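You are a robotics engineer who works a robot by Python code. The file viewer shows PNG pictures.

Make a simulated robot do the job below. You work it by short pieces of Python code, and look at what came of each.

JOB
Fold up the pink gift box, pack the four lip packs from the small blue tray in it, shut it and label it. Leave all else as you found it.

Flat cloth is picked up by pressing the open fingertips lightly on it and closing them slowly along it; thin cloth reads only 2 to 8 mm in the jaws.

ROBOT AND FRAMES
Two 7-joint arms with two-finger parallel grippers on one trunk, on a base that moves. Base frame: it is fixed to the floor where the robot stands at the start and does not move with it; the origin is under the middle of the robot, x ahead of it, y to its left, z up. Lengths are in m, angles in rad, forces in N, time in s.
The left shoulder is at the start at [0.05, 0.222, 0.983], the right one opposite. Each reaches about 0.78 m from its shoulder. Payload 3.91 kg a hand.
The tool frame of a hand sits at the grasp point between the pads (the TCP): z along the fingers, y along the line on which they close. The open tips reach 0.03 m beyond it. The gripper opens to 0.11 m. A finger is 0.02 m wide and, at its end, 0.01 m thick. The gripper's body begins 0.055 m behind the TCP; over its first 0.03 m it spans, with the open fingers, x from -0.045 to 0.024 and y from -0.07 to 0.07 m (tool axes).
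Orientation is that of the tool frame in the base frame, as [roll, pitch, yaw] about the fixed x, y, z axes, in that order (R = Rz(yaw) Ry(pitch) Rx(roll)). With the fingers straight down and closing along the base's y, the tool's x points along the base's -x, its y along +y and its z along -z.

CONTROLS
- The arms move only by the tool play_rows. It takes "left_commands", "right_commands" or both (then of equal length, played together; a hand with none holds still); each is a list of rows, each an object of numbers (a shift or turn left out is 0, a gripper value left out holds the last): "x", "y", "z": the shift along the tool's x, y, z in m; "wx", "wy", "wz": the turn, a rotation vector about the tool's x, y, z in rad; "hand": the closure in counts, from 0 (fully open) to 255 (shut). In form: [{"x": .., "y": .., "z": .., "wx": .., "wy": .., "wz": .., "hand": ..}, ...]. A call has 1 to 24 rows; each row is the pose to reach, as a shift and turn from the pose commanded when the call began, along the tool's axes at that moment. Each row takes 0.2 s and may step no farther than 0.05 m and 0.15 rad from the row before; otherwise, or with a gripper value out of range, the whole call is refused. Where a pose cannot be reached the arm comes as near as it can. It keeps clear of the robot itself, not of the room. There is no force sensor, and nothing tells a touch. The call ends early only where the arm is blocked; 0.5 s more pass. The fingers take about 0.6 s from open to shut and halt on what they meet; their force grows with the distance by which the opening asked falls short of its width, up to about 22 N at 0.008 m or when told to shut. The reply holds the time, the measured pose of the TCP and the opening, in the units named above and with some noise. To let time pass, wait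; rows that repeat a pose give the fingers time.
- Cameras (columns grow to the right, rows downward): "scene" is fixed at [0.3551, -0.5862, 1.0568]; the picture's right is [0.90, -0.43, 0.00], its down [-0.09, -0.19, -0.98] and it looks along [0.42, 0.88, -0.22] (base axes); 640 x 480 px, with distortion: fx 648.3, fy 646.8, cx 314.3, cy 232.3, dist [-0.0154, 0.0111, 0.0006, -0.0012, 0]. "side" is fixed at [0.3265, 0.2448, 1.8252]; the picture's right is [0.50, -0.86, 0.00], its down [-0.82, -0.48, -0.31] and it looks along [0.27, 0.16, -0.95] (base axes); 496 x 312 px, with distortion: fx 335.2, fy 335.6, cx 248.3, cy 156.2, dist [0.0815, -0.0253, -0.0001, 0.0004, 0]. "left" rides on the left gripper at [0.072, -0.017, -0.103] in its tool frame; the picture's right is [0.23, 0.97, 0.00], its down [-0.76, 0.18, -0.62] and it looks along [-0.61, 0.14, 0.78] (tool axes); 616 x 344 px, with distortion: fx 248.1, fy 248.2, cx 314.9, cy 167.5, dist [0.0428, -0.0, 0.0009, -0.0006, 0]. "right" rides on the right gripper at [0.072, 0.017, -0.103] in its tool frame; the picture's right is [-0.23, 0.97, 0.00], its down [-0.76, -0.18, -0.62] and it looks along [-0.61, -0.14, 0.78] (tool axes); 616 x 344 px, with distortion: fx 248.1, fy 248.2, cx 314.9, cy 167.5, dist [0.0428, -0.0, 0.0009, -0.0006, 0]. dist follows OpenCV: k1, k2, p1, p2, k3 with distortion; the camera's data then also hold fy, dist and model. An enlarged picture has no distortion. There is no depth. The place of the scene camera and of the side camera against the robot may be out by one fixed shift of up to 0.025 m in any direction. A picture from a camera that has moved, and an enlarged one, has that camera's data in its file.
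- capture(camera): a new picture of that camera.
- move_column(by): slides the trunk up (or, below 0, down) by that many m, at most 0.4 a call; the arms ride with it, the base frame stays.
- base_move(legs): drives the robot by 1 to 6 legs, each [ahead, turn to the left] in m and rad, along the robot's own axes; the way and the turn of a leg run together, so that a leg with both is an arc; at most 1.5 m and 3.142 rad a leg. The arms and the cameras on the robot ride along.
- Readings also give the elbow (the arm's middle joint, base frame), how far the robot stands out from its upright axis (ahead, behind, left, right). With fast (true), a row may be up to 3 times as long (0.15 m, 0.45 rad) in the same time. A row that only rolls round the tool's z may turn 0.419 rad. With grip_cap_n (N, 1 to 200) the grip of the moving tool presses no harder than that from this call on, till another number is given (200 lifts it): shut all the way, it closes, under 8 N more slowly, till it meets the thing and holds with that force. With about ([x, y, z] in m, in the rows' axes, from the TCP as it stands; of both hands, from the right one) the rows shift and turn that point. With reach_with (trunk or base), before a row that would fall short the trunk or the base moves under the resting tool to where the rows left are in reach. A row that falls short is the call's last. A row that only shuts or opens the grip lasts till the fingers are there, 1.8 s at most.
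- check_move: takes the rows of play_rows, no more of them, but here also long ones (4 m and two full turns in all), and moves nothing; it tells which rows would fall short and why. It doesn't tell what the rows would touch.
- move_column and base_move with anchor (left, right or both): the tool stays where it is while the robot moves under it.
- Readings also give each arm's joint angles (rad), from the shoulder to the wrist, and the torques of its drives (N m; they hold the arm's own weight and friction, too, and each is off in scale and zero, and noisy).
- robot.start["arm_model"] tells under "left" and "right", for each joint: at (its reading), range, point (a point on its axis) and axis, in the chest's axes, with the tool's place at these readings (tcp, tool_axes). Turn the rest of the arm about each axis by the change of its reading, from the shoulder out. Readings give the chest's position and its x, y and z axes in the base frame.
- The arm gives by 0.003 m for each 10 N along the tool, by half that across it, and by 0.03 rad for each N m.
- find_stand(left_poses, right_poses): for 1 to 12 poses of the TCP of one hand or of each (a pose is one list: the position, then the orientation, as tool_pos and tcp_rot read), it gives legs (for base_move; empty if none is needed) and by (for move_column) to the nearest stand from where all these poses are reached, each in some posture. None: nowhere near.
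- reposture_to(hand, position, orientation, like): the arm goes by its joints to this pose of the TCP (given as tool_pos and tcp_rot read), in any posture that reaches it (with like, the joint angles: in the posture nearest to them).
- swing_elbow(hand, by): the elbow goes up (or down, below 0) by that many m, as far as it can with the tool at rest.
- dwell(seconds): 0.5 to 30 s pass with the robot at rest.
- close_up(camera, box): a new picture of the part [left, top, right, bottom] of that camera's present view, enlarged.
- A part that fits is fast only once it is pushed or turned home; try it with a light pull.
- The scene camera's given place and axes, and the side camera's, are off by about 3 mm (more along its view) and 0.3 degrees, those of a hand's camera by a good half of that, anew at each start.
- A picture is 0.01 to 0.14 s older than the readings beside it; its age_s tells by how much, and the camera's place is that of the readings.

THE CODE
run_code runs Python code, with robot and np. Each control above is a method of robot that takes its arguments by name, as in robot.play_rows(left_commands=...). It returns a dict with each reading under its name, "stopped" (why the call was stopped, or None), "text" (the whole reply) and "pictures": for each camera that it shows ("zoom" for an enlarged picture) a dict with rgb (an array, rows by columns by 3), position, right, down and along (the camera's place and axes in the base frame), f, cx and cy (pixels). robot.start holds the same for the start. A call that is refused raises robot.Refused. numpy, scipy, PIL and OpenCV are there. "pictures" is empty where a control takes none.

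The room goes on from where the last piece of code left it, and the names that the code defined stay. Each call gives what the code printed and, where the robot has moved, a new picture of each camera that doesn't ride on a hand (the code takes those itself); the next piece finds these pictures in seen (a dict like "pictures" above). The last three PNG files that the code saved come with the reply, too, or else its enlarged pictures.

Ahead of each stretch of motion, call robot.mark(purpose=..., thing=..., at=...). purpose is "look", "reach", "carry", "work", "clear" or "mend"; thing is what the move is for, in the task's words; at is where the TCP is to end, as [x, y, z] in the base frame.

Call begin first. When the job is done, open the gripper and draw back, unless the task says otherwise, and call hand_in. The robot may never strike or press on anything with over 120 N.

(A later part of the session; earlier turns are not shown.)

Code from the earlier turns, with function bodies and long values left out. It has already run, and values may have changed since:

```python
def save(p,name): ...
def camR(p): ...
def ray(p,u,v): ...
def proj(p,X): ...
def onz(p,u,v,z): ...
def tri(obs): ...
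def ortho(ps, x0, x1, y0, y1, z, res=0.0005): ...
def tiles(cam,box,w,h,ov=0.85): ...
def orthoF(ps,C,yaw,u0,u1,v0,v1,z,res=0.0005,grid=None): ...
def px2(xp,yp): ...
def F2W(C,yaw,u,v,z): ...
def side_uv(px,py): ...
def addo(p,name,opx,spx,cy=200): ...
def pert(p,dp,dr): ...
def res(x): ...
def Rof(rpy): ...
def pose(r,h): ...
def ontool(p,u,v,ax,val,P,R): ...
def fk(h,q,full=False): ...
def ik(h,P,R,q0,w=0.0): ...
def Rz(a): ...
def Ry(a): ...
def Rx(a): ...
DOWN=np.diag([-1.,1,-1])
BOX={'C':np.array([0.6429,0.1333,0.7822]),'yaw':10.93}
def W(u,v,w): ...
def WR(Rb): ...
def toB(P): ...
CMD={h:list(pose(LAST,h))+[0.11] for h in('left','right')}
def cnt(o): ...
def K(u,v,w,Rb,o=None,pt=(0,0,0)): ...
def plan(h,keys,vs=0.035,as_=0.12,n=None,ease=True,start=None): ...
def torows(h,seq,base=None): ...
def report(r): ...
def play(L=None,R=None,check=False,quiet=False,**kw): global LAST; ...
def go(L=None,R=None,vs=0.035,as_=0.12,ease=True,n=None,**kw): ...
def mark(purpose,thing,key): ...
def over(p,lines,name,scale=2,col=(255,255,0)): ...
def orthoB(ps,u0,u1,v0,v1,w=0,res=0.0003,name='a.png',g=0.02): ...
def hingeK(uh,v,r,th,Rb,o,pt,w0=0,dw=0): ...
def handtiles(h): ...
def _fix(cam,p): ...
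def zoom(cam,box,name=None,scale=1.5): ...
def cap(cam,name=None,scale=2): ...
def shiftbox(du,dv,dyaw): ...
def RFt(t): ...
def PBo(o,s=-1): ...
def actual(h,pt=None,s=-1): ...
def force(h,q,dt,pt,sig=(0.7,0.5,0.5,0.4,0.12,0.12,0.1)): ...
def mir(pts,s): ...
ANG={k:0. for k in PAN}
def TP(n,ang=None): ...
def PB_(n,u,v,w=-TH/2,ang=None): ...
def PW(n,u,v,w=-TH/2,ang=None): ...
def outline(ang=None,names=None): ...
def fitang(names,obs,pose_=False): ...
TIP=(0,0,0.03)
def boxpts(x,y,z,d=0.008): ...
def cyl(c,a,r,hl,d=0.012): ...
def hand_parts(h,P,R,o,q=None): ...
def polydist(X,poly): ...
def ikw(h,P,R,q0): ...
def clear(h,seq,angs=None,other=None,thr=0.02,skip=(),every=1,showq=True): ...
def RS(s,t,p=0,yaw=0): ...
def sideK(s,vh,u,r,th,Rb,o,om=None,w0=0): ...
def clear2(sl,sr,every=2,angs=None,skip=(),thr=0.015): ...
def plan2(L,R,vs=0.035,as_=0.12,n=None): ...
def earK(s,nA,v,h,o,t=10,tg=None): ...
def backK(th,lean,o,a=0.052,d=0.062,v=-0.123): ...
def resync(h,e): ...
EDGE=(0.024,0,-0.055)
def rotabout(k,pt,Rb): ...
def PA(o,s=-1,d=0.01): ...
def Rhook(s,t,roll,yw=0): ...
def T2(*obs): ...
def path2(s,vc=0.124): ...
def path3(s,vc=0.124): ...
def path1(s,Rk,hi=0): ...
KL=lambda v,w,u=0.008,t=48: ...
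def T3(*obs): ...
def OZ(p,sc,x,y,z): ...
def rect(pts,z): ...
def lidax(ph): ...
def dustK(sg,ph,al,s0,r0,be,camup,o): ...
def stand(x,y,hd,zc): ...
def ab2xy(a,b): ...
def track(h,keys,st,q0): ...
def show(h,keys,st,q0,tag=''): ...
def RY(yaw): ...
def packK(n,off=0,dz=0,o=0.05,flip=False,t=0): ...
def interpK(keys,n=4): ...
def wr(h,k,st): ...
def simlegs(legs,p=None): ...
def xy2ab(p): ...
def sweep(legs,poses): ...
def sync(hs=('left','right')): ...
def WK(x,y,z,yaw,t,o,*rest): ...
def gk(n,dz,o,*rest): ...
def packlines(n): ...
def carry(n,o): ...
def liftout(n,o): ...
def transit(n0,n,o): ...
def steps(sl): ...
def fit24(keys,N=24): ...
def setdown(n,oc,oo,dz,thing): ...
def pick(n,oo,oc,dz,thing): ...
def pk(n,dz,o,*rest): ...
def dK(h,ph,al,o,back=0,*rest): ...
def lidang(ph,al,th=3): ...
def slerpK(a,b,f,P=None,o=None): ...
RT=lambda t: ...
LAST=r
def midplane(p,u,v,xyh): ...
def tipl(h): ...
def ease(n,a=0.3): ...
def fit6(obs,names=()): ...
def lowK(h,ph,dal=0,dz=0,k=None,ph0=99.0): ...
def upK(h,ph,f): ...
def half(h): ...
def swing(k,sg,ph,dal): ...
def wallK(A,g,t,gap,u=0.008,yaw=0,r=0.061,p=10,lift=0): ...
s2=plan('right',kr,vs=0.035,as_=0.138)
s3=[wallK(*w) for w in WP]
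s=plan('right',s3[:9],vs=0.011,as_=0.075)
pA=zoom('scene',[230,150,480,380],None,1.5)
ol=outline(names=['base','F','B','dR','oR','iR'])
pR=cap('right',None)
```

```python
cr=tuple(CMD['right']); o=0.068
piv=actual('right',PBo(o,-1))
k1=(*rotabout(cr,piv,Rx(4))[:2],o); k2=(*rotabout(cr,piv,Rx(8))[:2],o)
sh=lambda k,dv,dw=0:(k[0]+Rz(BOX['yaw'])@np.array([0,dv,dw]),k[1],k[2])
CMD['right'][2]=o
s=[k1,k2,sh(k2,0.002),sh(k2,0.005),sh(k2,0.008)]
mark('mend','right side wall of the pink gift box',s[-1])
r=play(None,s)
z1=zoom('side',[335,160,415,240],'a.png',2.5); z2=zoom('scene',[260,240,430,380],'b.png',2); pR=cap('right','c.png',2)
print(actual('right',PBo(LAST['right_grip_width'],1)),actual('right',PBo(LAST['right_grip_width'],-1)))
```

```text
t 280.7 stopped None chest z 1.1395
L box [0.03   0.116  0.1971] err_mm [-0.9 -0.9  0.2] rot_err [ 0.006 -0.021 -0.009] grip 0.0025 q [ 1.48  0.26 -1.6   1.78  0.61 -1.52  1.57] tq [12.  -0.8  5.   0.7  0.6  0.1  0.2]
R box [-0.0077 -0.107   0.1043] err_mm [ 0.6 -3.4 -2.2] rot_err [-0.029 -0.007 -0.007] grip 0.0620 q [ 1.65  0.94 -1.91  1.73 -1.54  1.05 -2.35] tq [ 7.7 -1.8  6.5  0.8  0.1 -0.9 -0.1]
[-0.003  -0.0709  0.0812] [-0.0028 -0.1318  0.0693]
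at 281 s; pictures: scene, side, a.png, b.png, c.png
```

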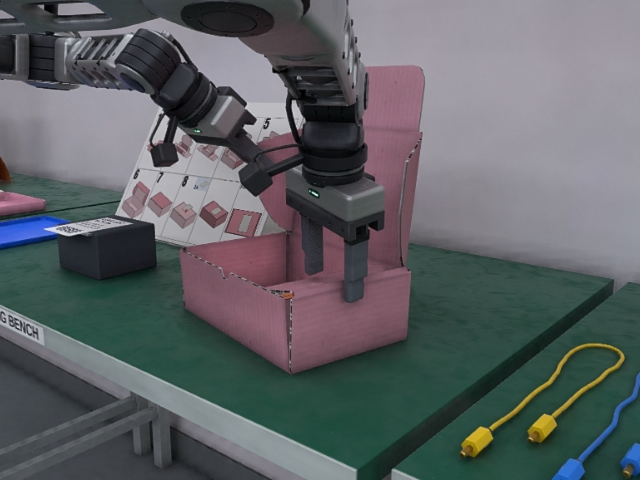

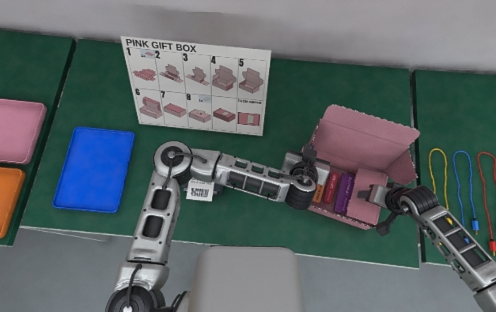

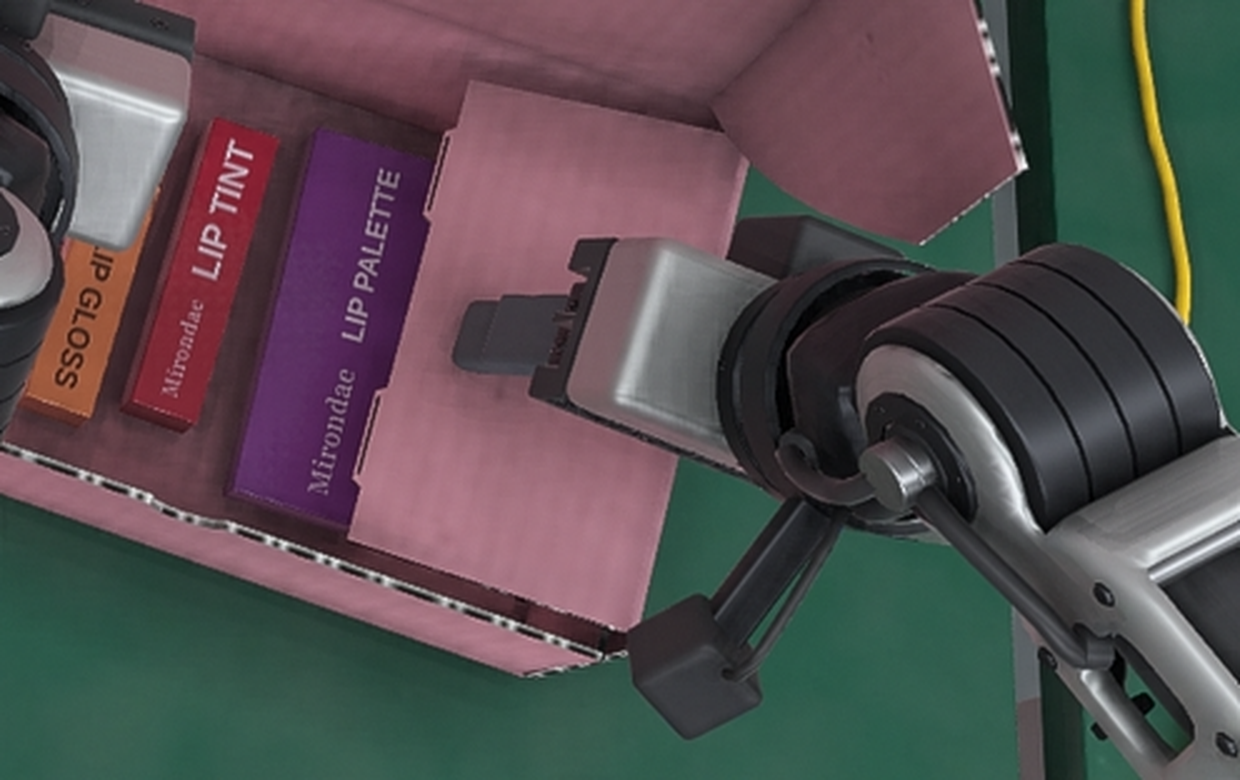

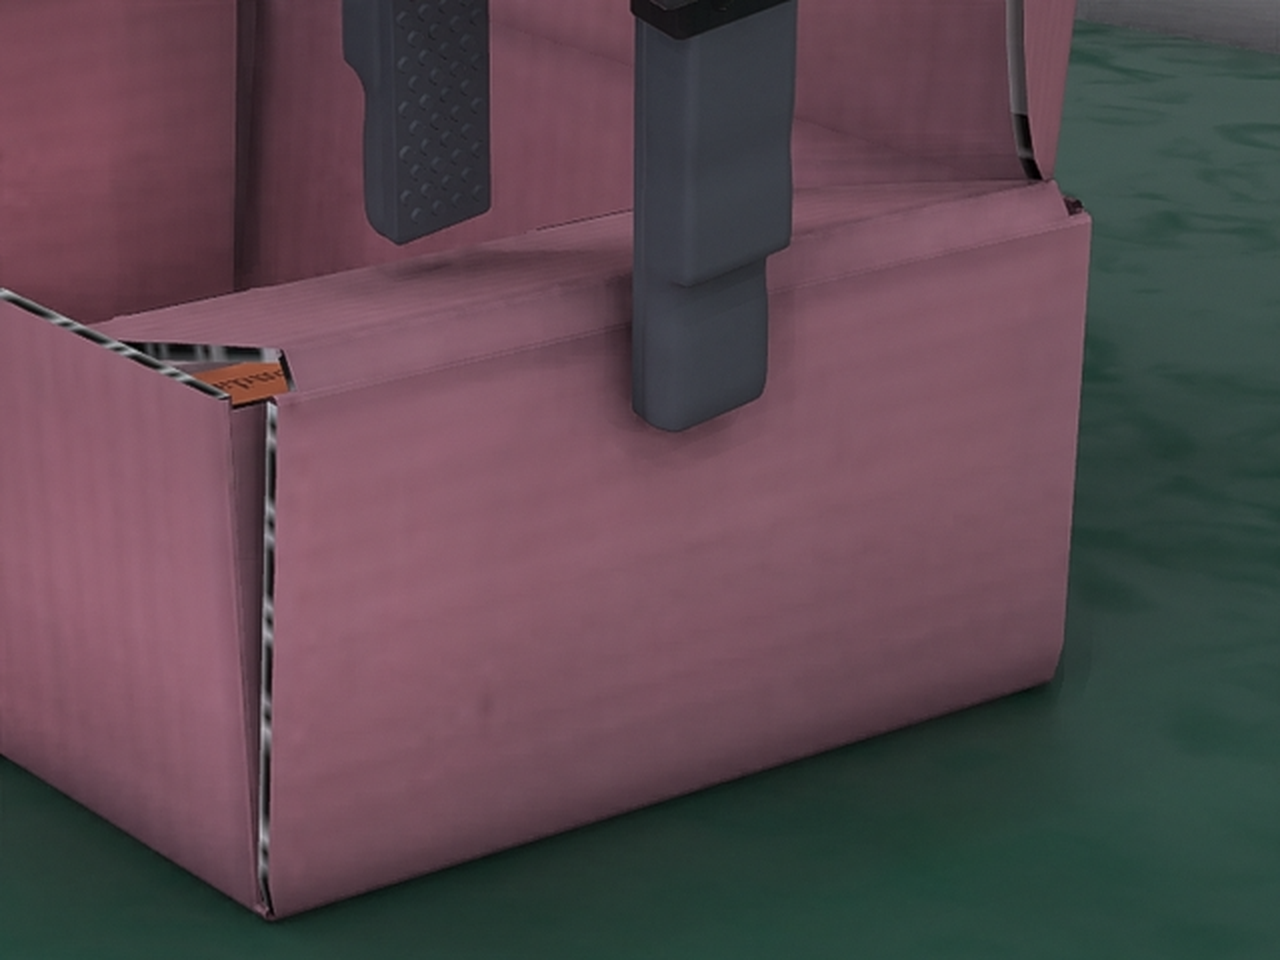

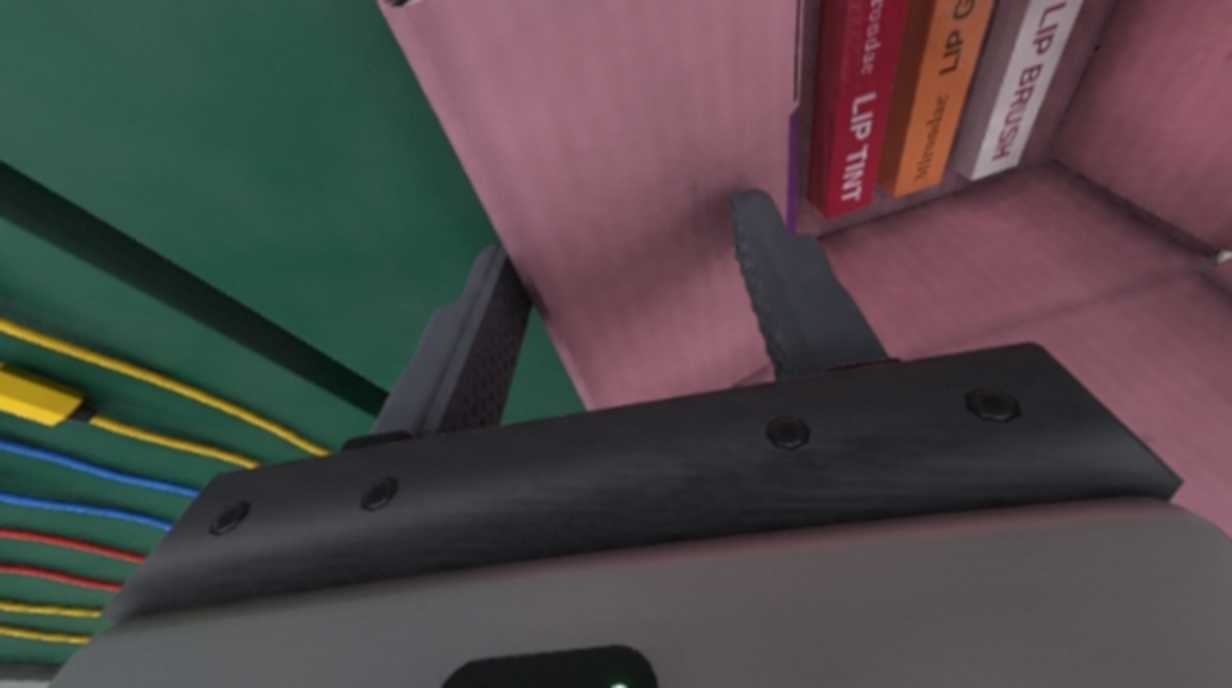

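```python
CMD['right'][2]=0.058
shiftbox(0.003,-0.0005,0)
s=[wallK(90,-8,9,0.002,-0.003),wallK(90,-14,7,0.002,-0.003),wallK(90,-20,5,0.002,-0.003),wallK(90,-25,4,0.002,-0.003)]
print([(toB(k[0]+k[1]@np.array(TIP)).round(4),round(k[2],4)) for k in [CMD['right']]+s])
s=[(k[0],k[1],0.0635) for k in s]
mark('mend','right inner wall of the pink gift box',s[-1])
r=play(None,s)
z2=zoom('scene',[260,240,430,380],'b.png',1.5); pR=cap('right','c.png',1.5)
print(actual('right',PBo(LAST['right_grip_width'],1)),actual('right',PBo(LAST['right_grip_width'],-1)))
```

```text
[(array([-0.0067, -0.0966,  0.0775]), 0.058), (array([-0.003 , -0.0957,  0.0757]), np.float64(0.0663)), (array([-0.003 , -0.096 ,  0.0704]), np.float64(0.0651)), (array([-0.003 , -0.0969,  0.0652]), np.float64(0.0637)), (array([-0.003 , -0.0978,  0.0606]), np.float64(0.062))]
t 282.1 stopped None chest z 1.1395
L box [0.0281 0.1176 0.1968] err_mm [ 0.1  0.2 -0.1] rot_err [ 0.007 -0.019 -0.006] grip 0.0025 q [ 1.48  0.25 -1.6   1.78  0.61 -1.52  1.58] tq [12.4 -1.7  5.4  0.7  0.4  0.4  0.2]
R box [-0.0065 -0.1004  0.0885] err_mm [ 1.7 -0.6 -1.6] rot_err [-0.026 -0.011 -0.004] grip 0.0636 q [ 1.66  0.85 -1.96  1.74 -1.7   1.09 -2.22] tq [ 7.8  0.1  5.5 -0.9 -0.3 -0.2 -0.2]
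[-0.0012 -0.0673  0.0604] [-0.0007 -0.1309  0.0577]
at 282 s; pictures: scene, side, b.png, c.png
```

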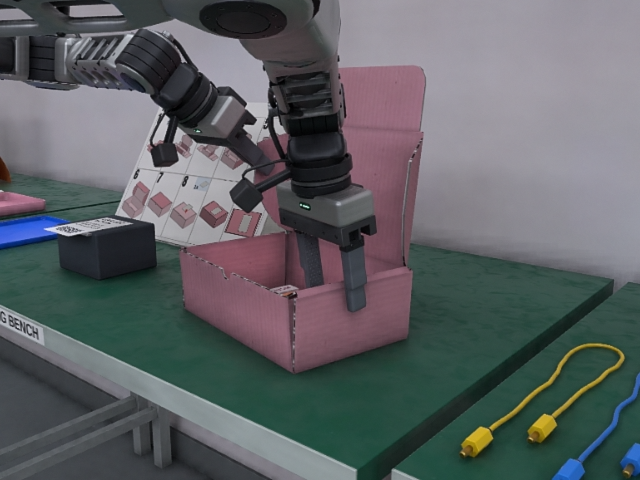

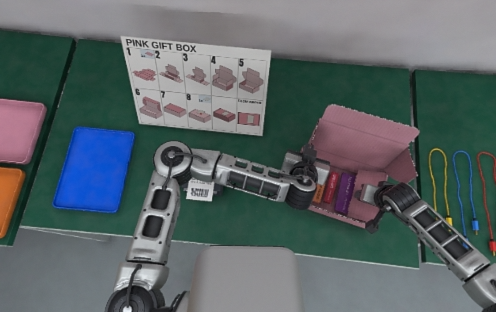

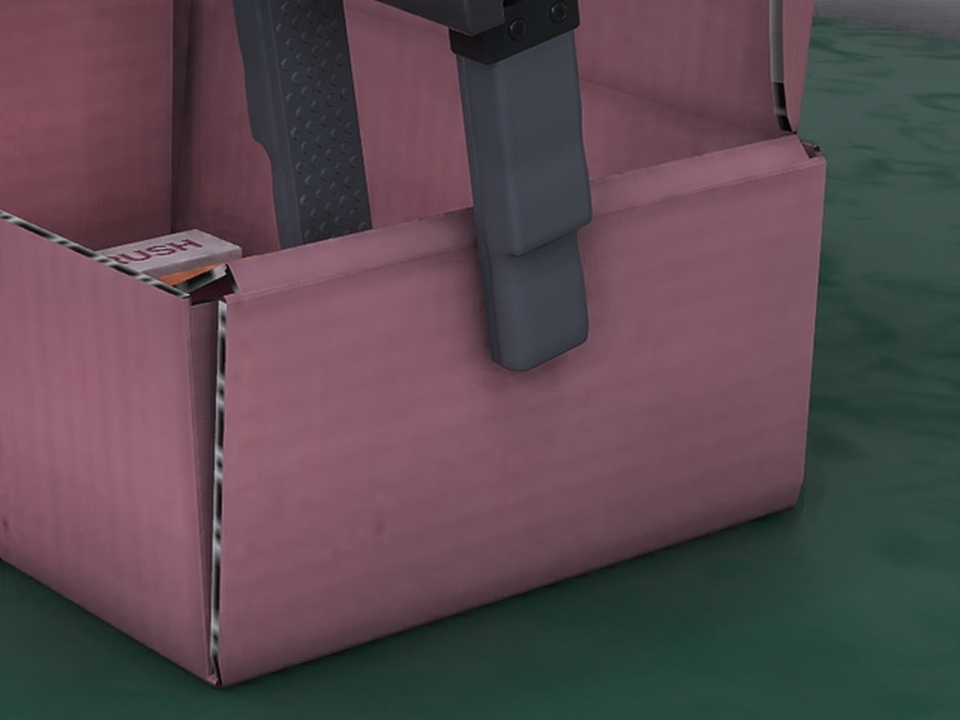

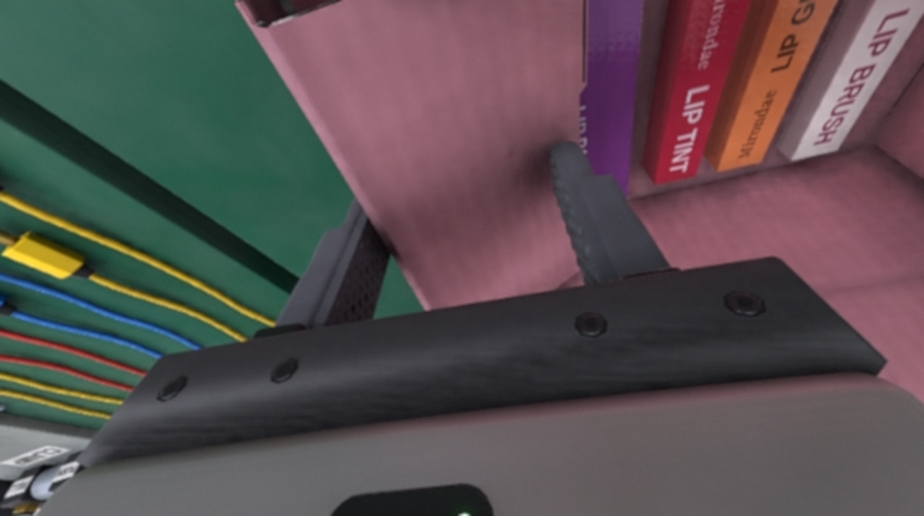

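```python
sync(('right',)); resync('right',[0,0,-0.8]); CMD['right'][2]=0.0635
s=[wallK(*w) for w in[(89,-31,2,0.002,-0.001),(88.5,-38,1,0.003,0.0),(88,-45,0,0.004,0.001),(88,-52,0,0.005,0.002),(88.5,-59,0,0.005,0.003),(89,-66,0,0.005,0.004)]]
mark('mend','right inner wall of the pink gift box',s[-1])
r=play(None,s)
z2=zoom('scene',[260,240,430,380],'b.png',1.5); pR=cap('right','c.png',1.5); z1=zoom('side',[335,160,415,240],'a.png',2)
print(actual('right',PBo(LAST['right_grip_width'],1)),actual('right',PBo(LAST['right_grip_width'],-1)))
```

```text
t 283.8 stopped None chest z 1.1395
L box [0.0278 0.1174 0.1968] err_mm [-0.1  0.  -0.1] rot_err [ 0.007 -0.017 -0.004] grip 0.0025 q [ 1.48  0.25 -1.6   1.78  0.62 -1.52  1.57] tq [12.4 -1.4  5.3  0.7  0.3  0.3  0.2]
R box [-0.0024 -0.1169  0.0613] err_mm [-1.2 -1.   1.2] rot_err [0.005 0.006 0.003] grip 0.0378 q [ 1.61  0.83 -1.98  1.67 -1.72  1.07 -2.25] tq [ 8.2  1.7  5.  -1.1 -0.5 -0.1 -0.1]
[ 0.0026 -0.0979  0.0318] [ 0.0027 -0.1357  0.0316]
at 284 s; pictures: scene, side, b.png, c.png, a.png
```

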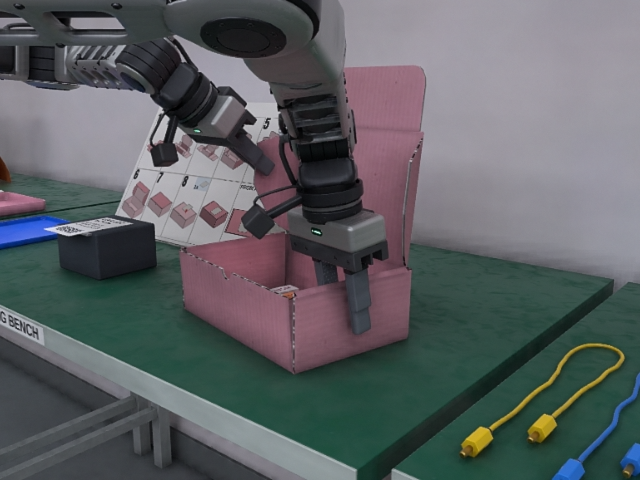

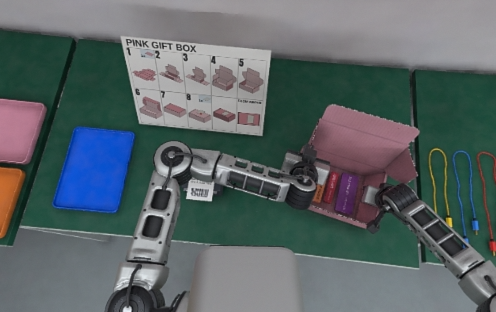

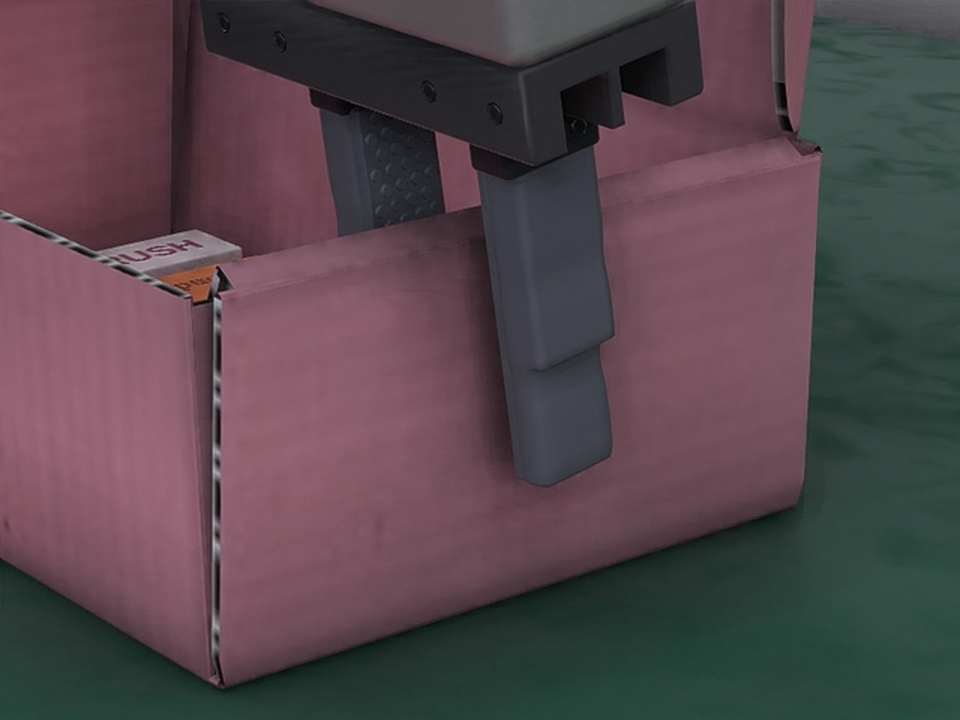

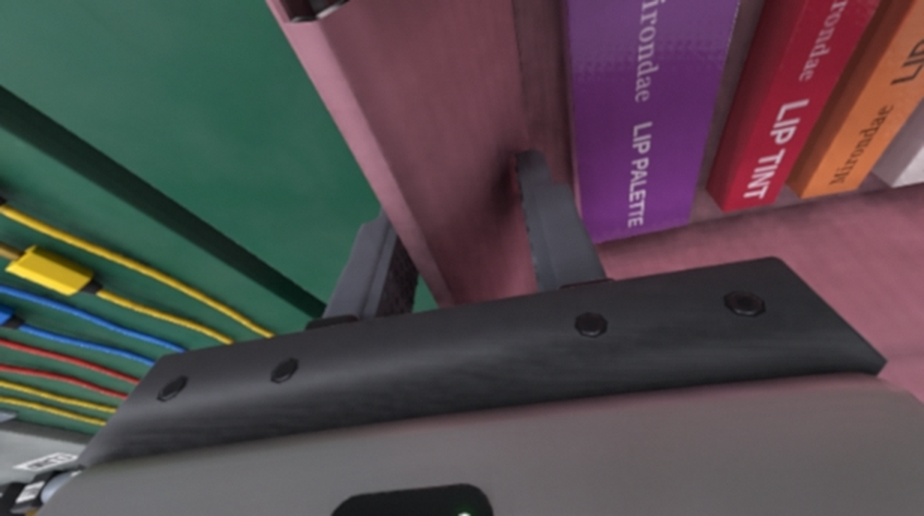

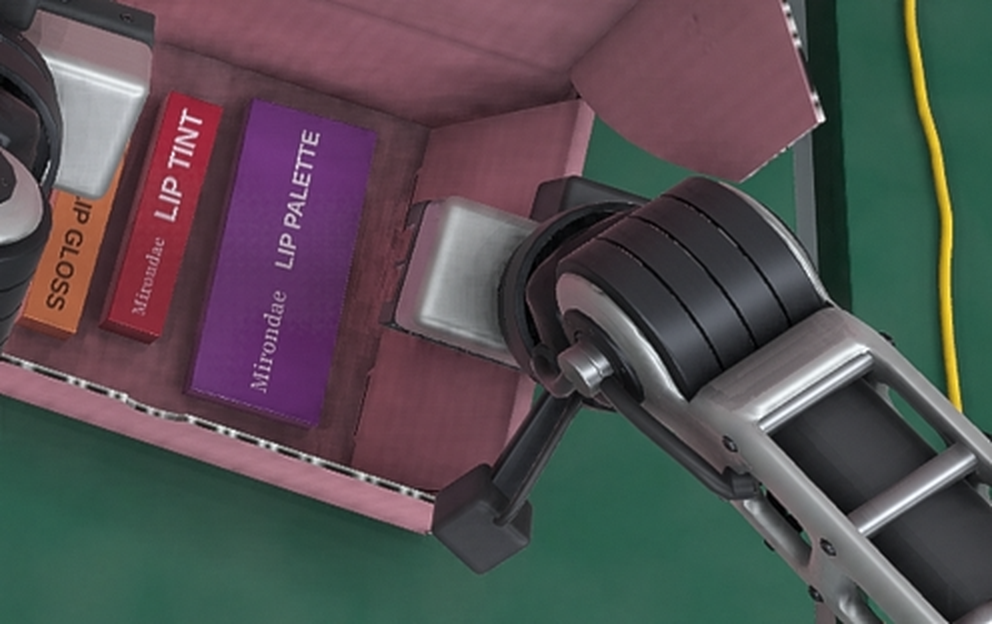

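```python
Rp=Ry(-10)@DOWN
s=[K(0.005,v,w,Rp,o,TIP) for v,w,o in[(-0.1185,0.0285,0.027),(-0.1215,0.027,0.016),(-0.1235,0.027,0.0),(-0.1235,0.027,0.0)]]
mark('mend','right inner wall of the pink gift box',s[-1])
r=play(None,s)
z2=zoom('scene',[260,240,430,380],'b.png',1.5); pR=zoom('right',[230,0,400,130],'c.png',1.5); z1=zoom('side',[350,165,400,235],'a.png',2)
```

```text
t 285.0 stopped None chest z 1.1388
L box [0.0276 0.1179 0.1966] err_mm [-0.3  0.5 -0.3] rot_err [ 0.008 -0.017 -0.003] grip 0.0025 q [ 1.48  0.25 -1.6   1.78  0.61 -1.52  1.58] tq [12.6 -1.4  5.4  1.   0.3  0.4  0.2]
R box [-0.0021 -0.1228  0.0584] err_mm [-1.9  0.7  1.9] rot_err [-0.001  0.005  0.005] grip 0.0089 q [ 1.6   0.84 -1.98  1.66 -1.72  1.06 -2.27] tq [ 7.8  0.8  5.1 -1.1 -0.6 -0.7 -0.1]
at 285 s; pictures: scene, side, b.png, c.png, a.png
```

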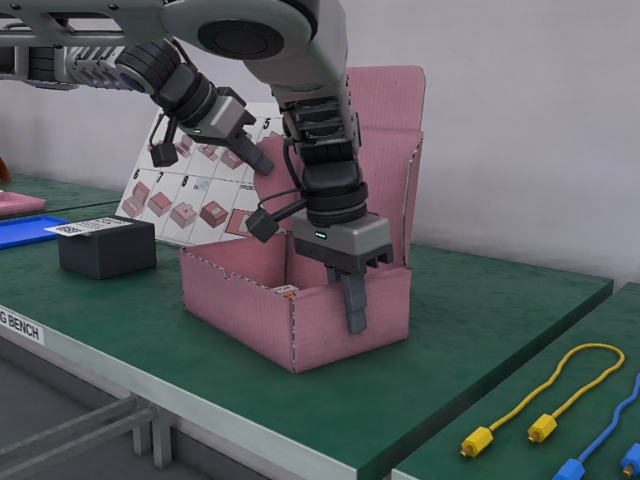

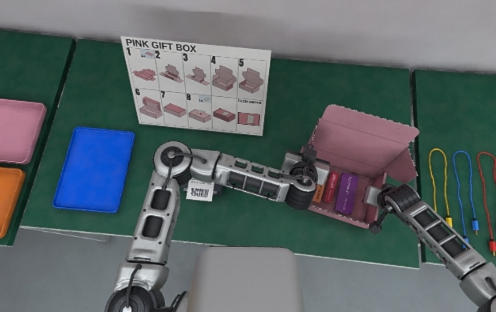

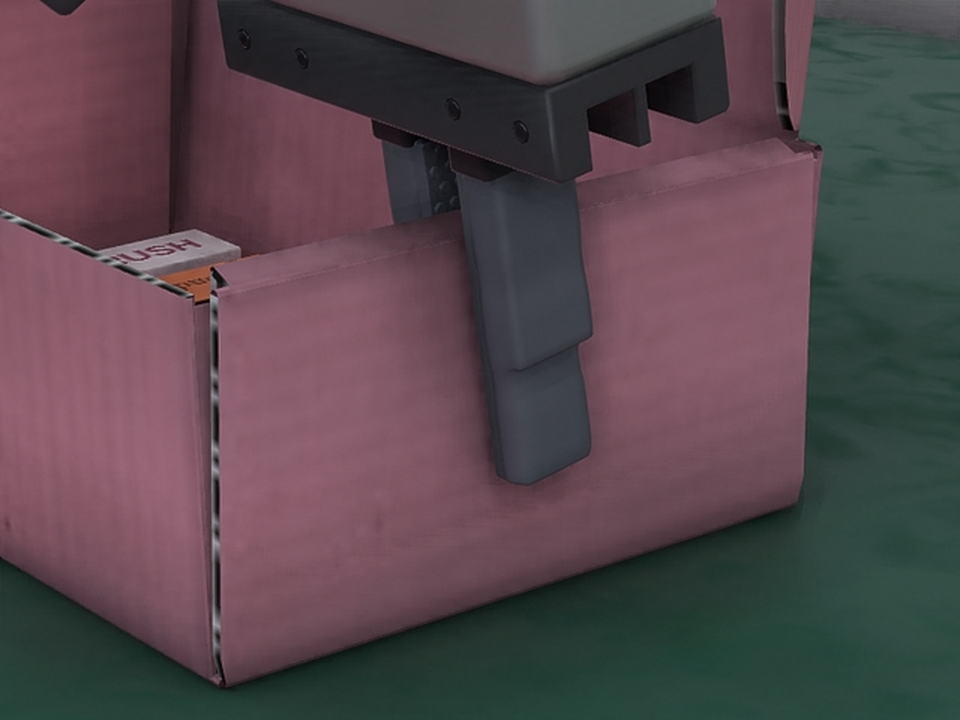

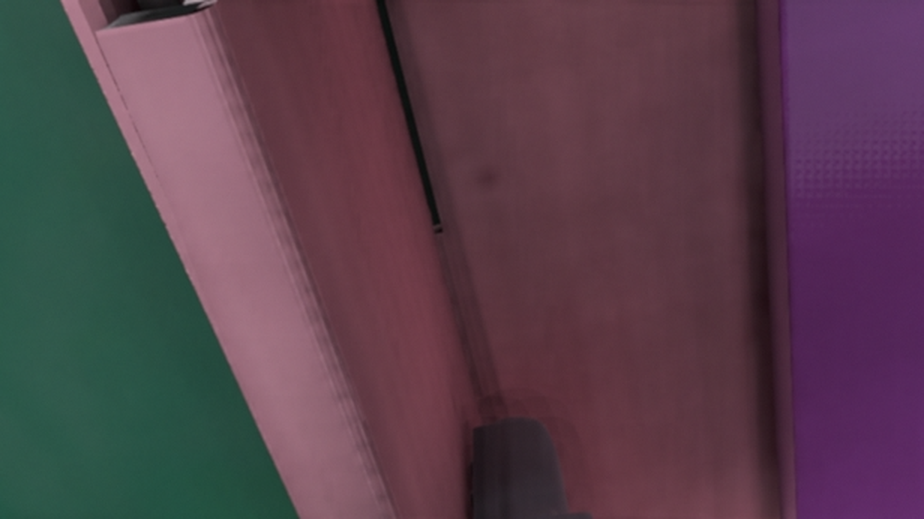

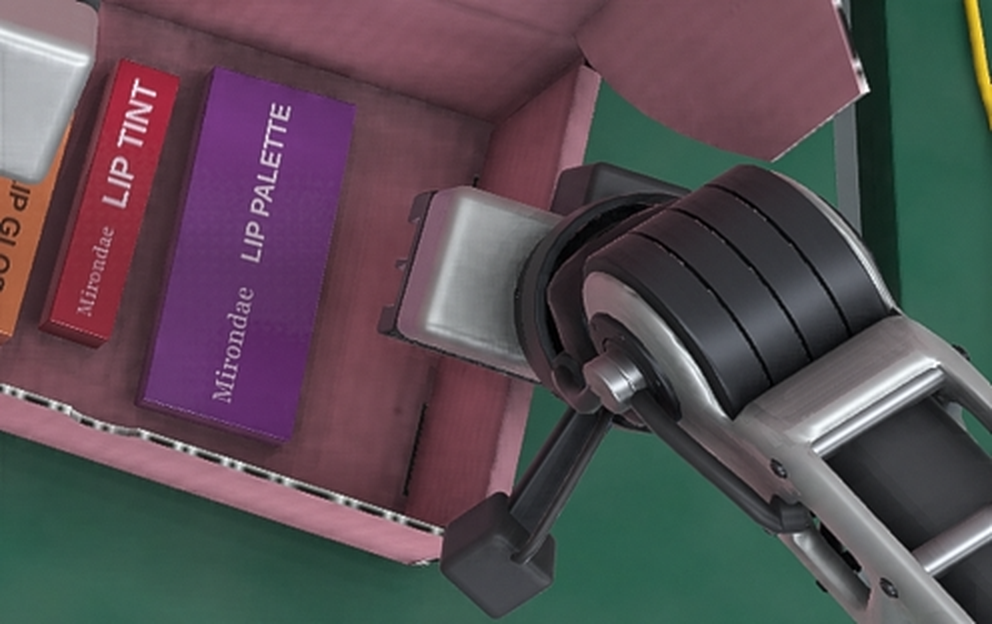

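```python
resync('right',[-1,0.5,1])
ks=[K(0.005,-0.1232,0.028,Ry(-10)@DOWN,0.0105,TIP)]+[K(u,-0.1232,w,Ry(-t)@DOWN,0.0105,TIP) for u,w,t in[(0.010,0.021,13),(0.016,0.014,16),(0.02,0.007,17),(0.02,0.0,17),(0.02,-0.007,17)]]
mark('mend','top of the right inner wall',ks[-1])
q0=np.array(LAST['right_joint torques'])
r=play(None,ks); print(actual('right',TIP),actual('right',EDGE))
z2=zoom('scene',[260,240,430,380],'b.png',1.5); pR=zoom('right',[230,0,400,130],'c.png',1.5); z1=zoom('side',[350,165,400,235],'a.png',2)
```

```text
t 286.5 stopped None chest z 1.1403
L box [0.0261 0.1192 0.197 ] err_mm [-1.9  1.8  0.1] rot_err [ 0.005 -0.02  -0.007] grip 0.0025 q [ 1.48  0.25 -1.6   1.78  0.61 -1.52  1.58] tq [13.4 -1.1  5.9  1.2  0.2  0.1  0.2]
R box [ 0.0078 -0.1242  0.0352] err_mm [-3.4 -1.  13.5] rot_err [ 0.003  0.002 -0.   ] grip 0.0108 q [ 1.56  0.83 -2.04  1.66 -1.89  0.92 -2.15] tq [ 0.3 -0.7 -0.5 -2.4 -0.4 -0.9 -0.2]
[ 0.0165 -0.1241  0.0065] [-0.0311 -0.1244  0.0808]
at 287 s; pictures: scene, side, b.png, c.png, a.png
```

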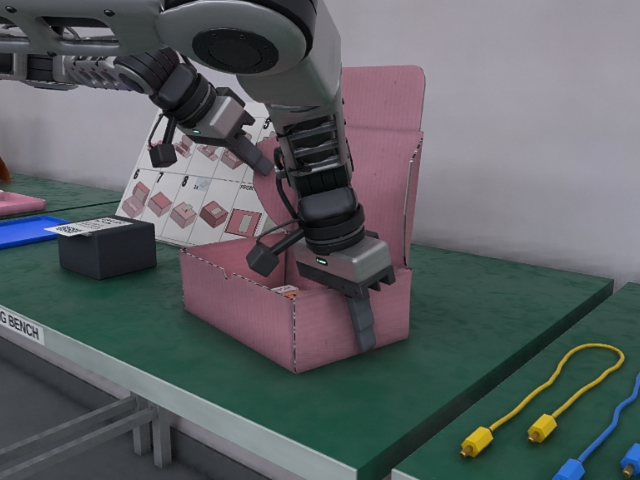

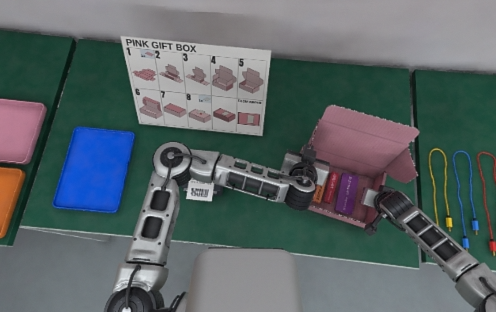

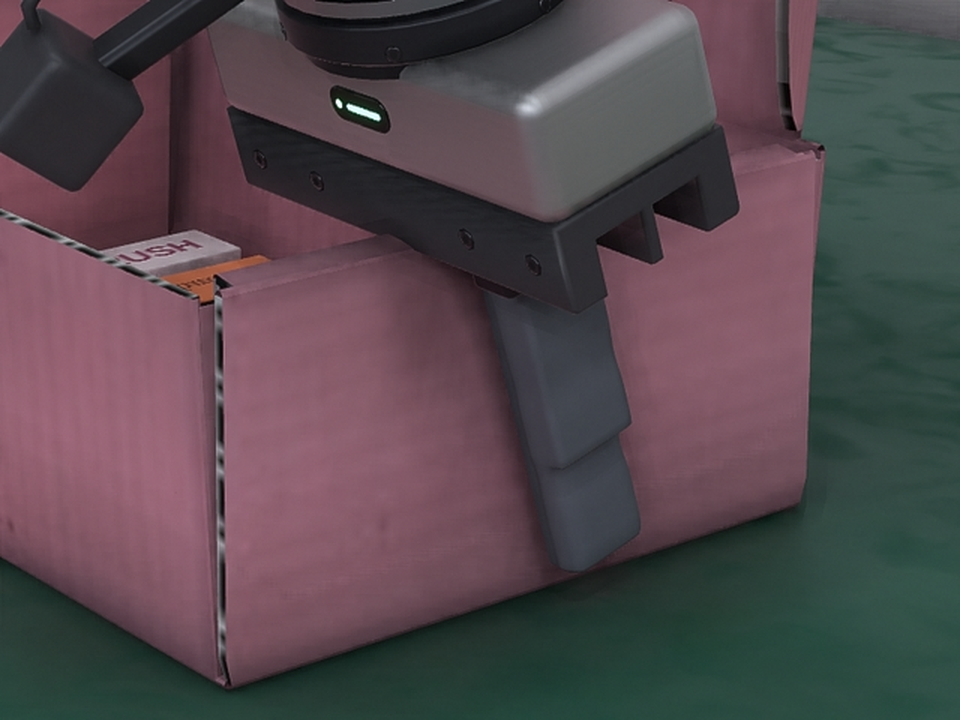

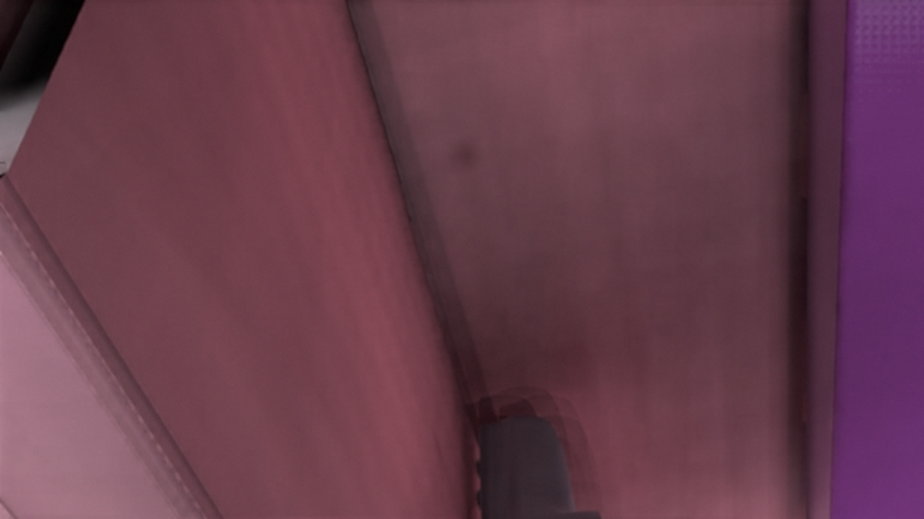

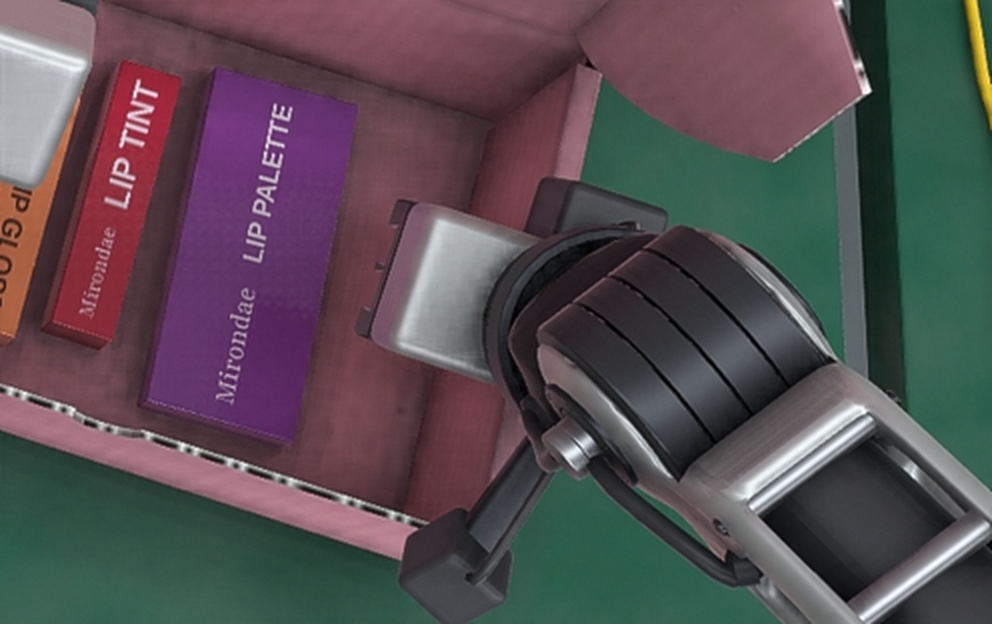

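```python
k=K(0.02,-0.1236,-0.007,Ry(-17)@DOWN,0.0,TIP)
mark('mend','right inner wall of the pink gift box',k)
r=play(None,[k]); print(actual('right',TIP))
pR0=zoom('right',[230,0,400,130],'a.png',1.5)
ks=[K(0.019,-0.124,0.002,Ry(-17)@DOWN,0.02,TIP),K(0.017,-0.124,0.012,Ry(-17)@DOWN,0.032,TIP),K(0.012,-0.124,0.026,Ry(-17)@DOWN,0.032,TIP)]
mark('clear','right side wall of the pink gift box',ks[-1])
r=play(None,ks)
z2=zoom('scene',[260,240,430,380],'b.png',1.5); pR=zoom('right',[230,0,400,130],'c.png',1.5)
```

```text
t 287.4 stopped None chest z 1.1399
L box [0.0258 0.1194 0.197 ] err_mm [-2.2  2.   0.1] rot_err [ 0.005 -0.02  -0.007] grip 0.0025 q [ 1.48  0.26 -1.6   1.78  0.61 -1.52  1.58] tq [13.8 -1.1  5.8  1.1  0.2  0.2  0.2]
R box [ 0.0095 -0.1236  0.0348] err_mm [-1.8 -0.  13.1] rot_err [0.002 0.009 0.001] grip 0.0092 q [ 1.56  0.83 -2.04  1.66 -1.88  0.92 -2.16] tq [ 0.7 -0.5 -0.  -1.7 -0.5 -1.1 -0.1]
[ 0.018  -0.1236  0.006 ]
t 289.0 stopped None chest z 1.1403
L box [0.0265 0.1188 0.1973] err_mm [-1.4  1.4  0.4] rot_err [ 0.007 -0.013 -0.005] grip 0.0025 q [ 1.48  0.25 -1.6   1.78  0.62 -1.53  1.57] tq [12.3 -1.   5.3  0.9 -0.   0.4  0.2]
R box [ 0.0047 -0.1244  0.0542] err_mm [ 1.5 -0.4 -0.5] rot_err [0.001 0.001 0.001] grip 0.0320 q [ 1.6   0.87 -2.02  1.72 -1.89  0.96 -2.15] tq [ 8.3  0.8  5.9 -0.8 -0.3 -0.3 -0.2]
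at 289 s; pictures: scene, side, a.png, b.png, c.png
```

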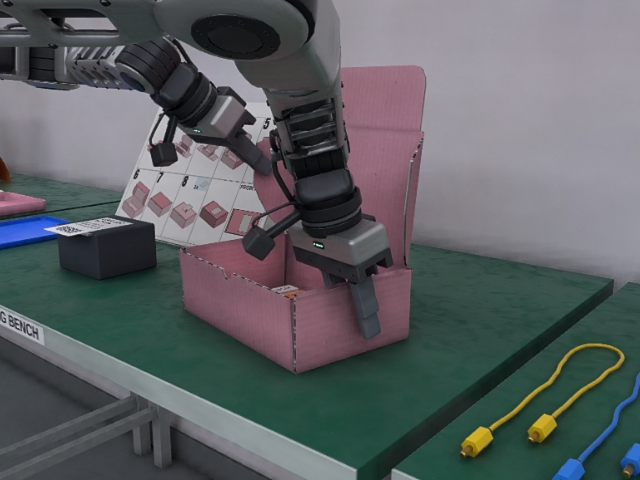

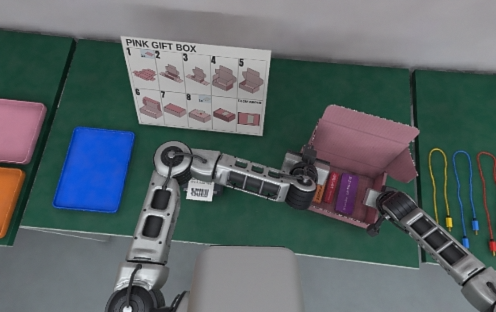

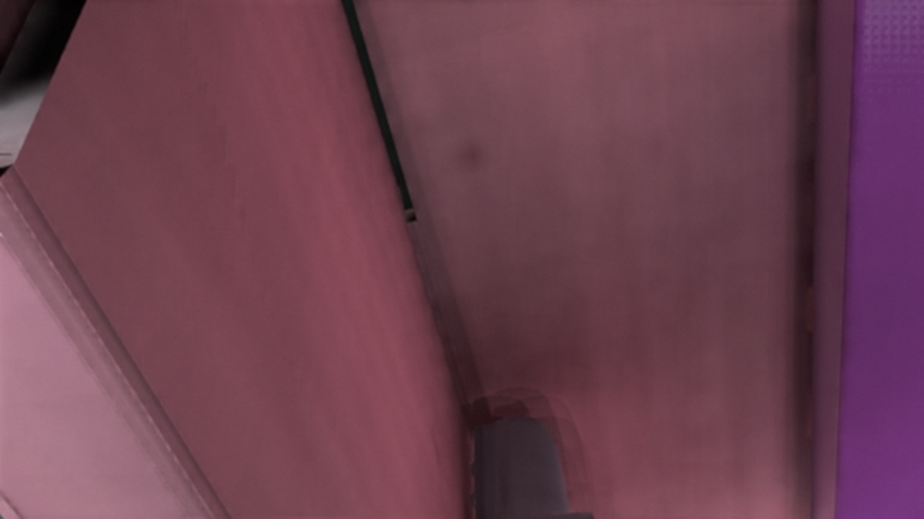

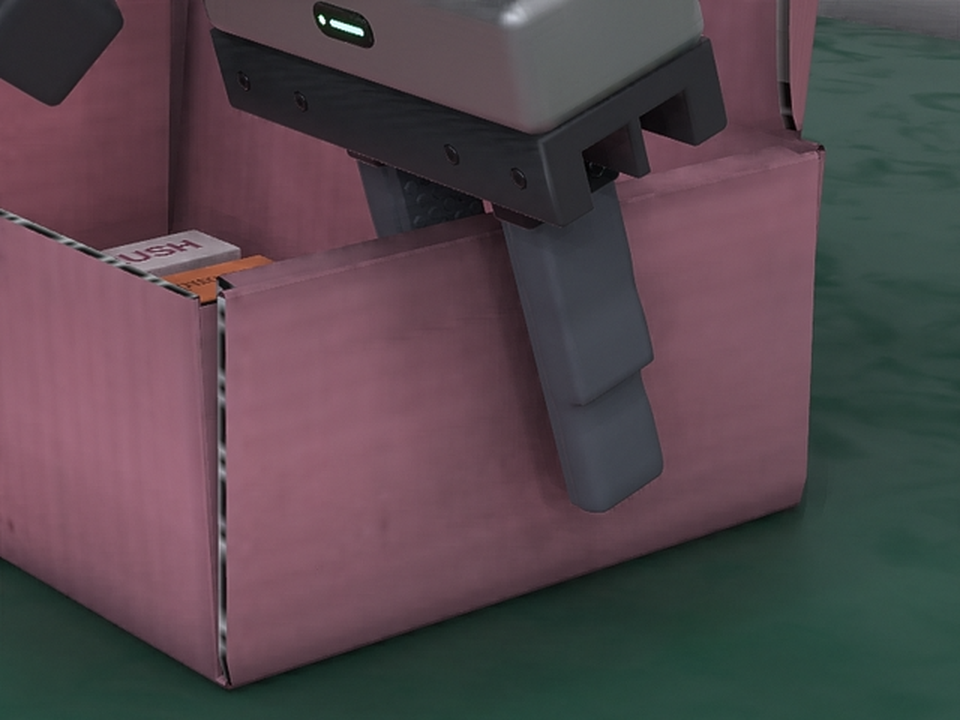

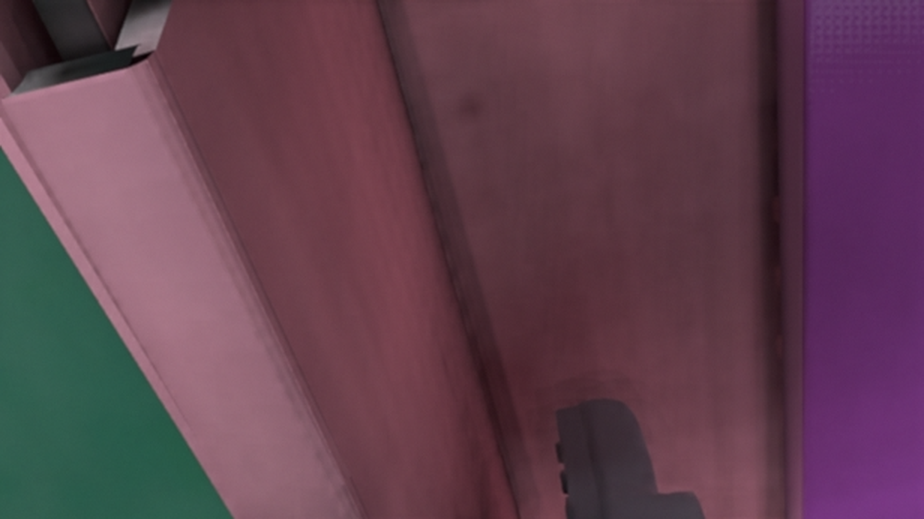

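```python
za=zoom('scene',[172,236,212,266],'a.png',2); zb=zoom('scene',[276,280,316,310],'b.png',2); zc=zoom('scene',[262,220,302,250],'c.png',2)
```

```text
at 289 s; pictures: a.png, b.png, c.png
```

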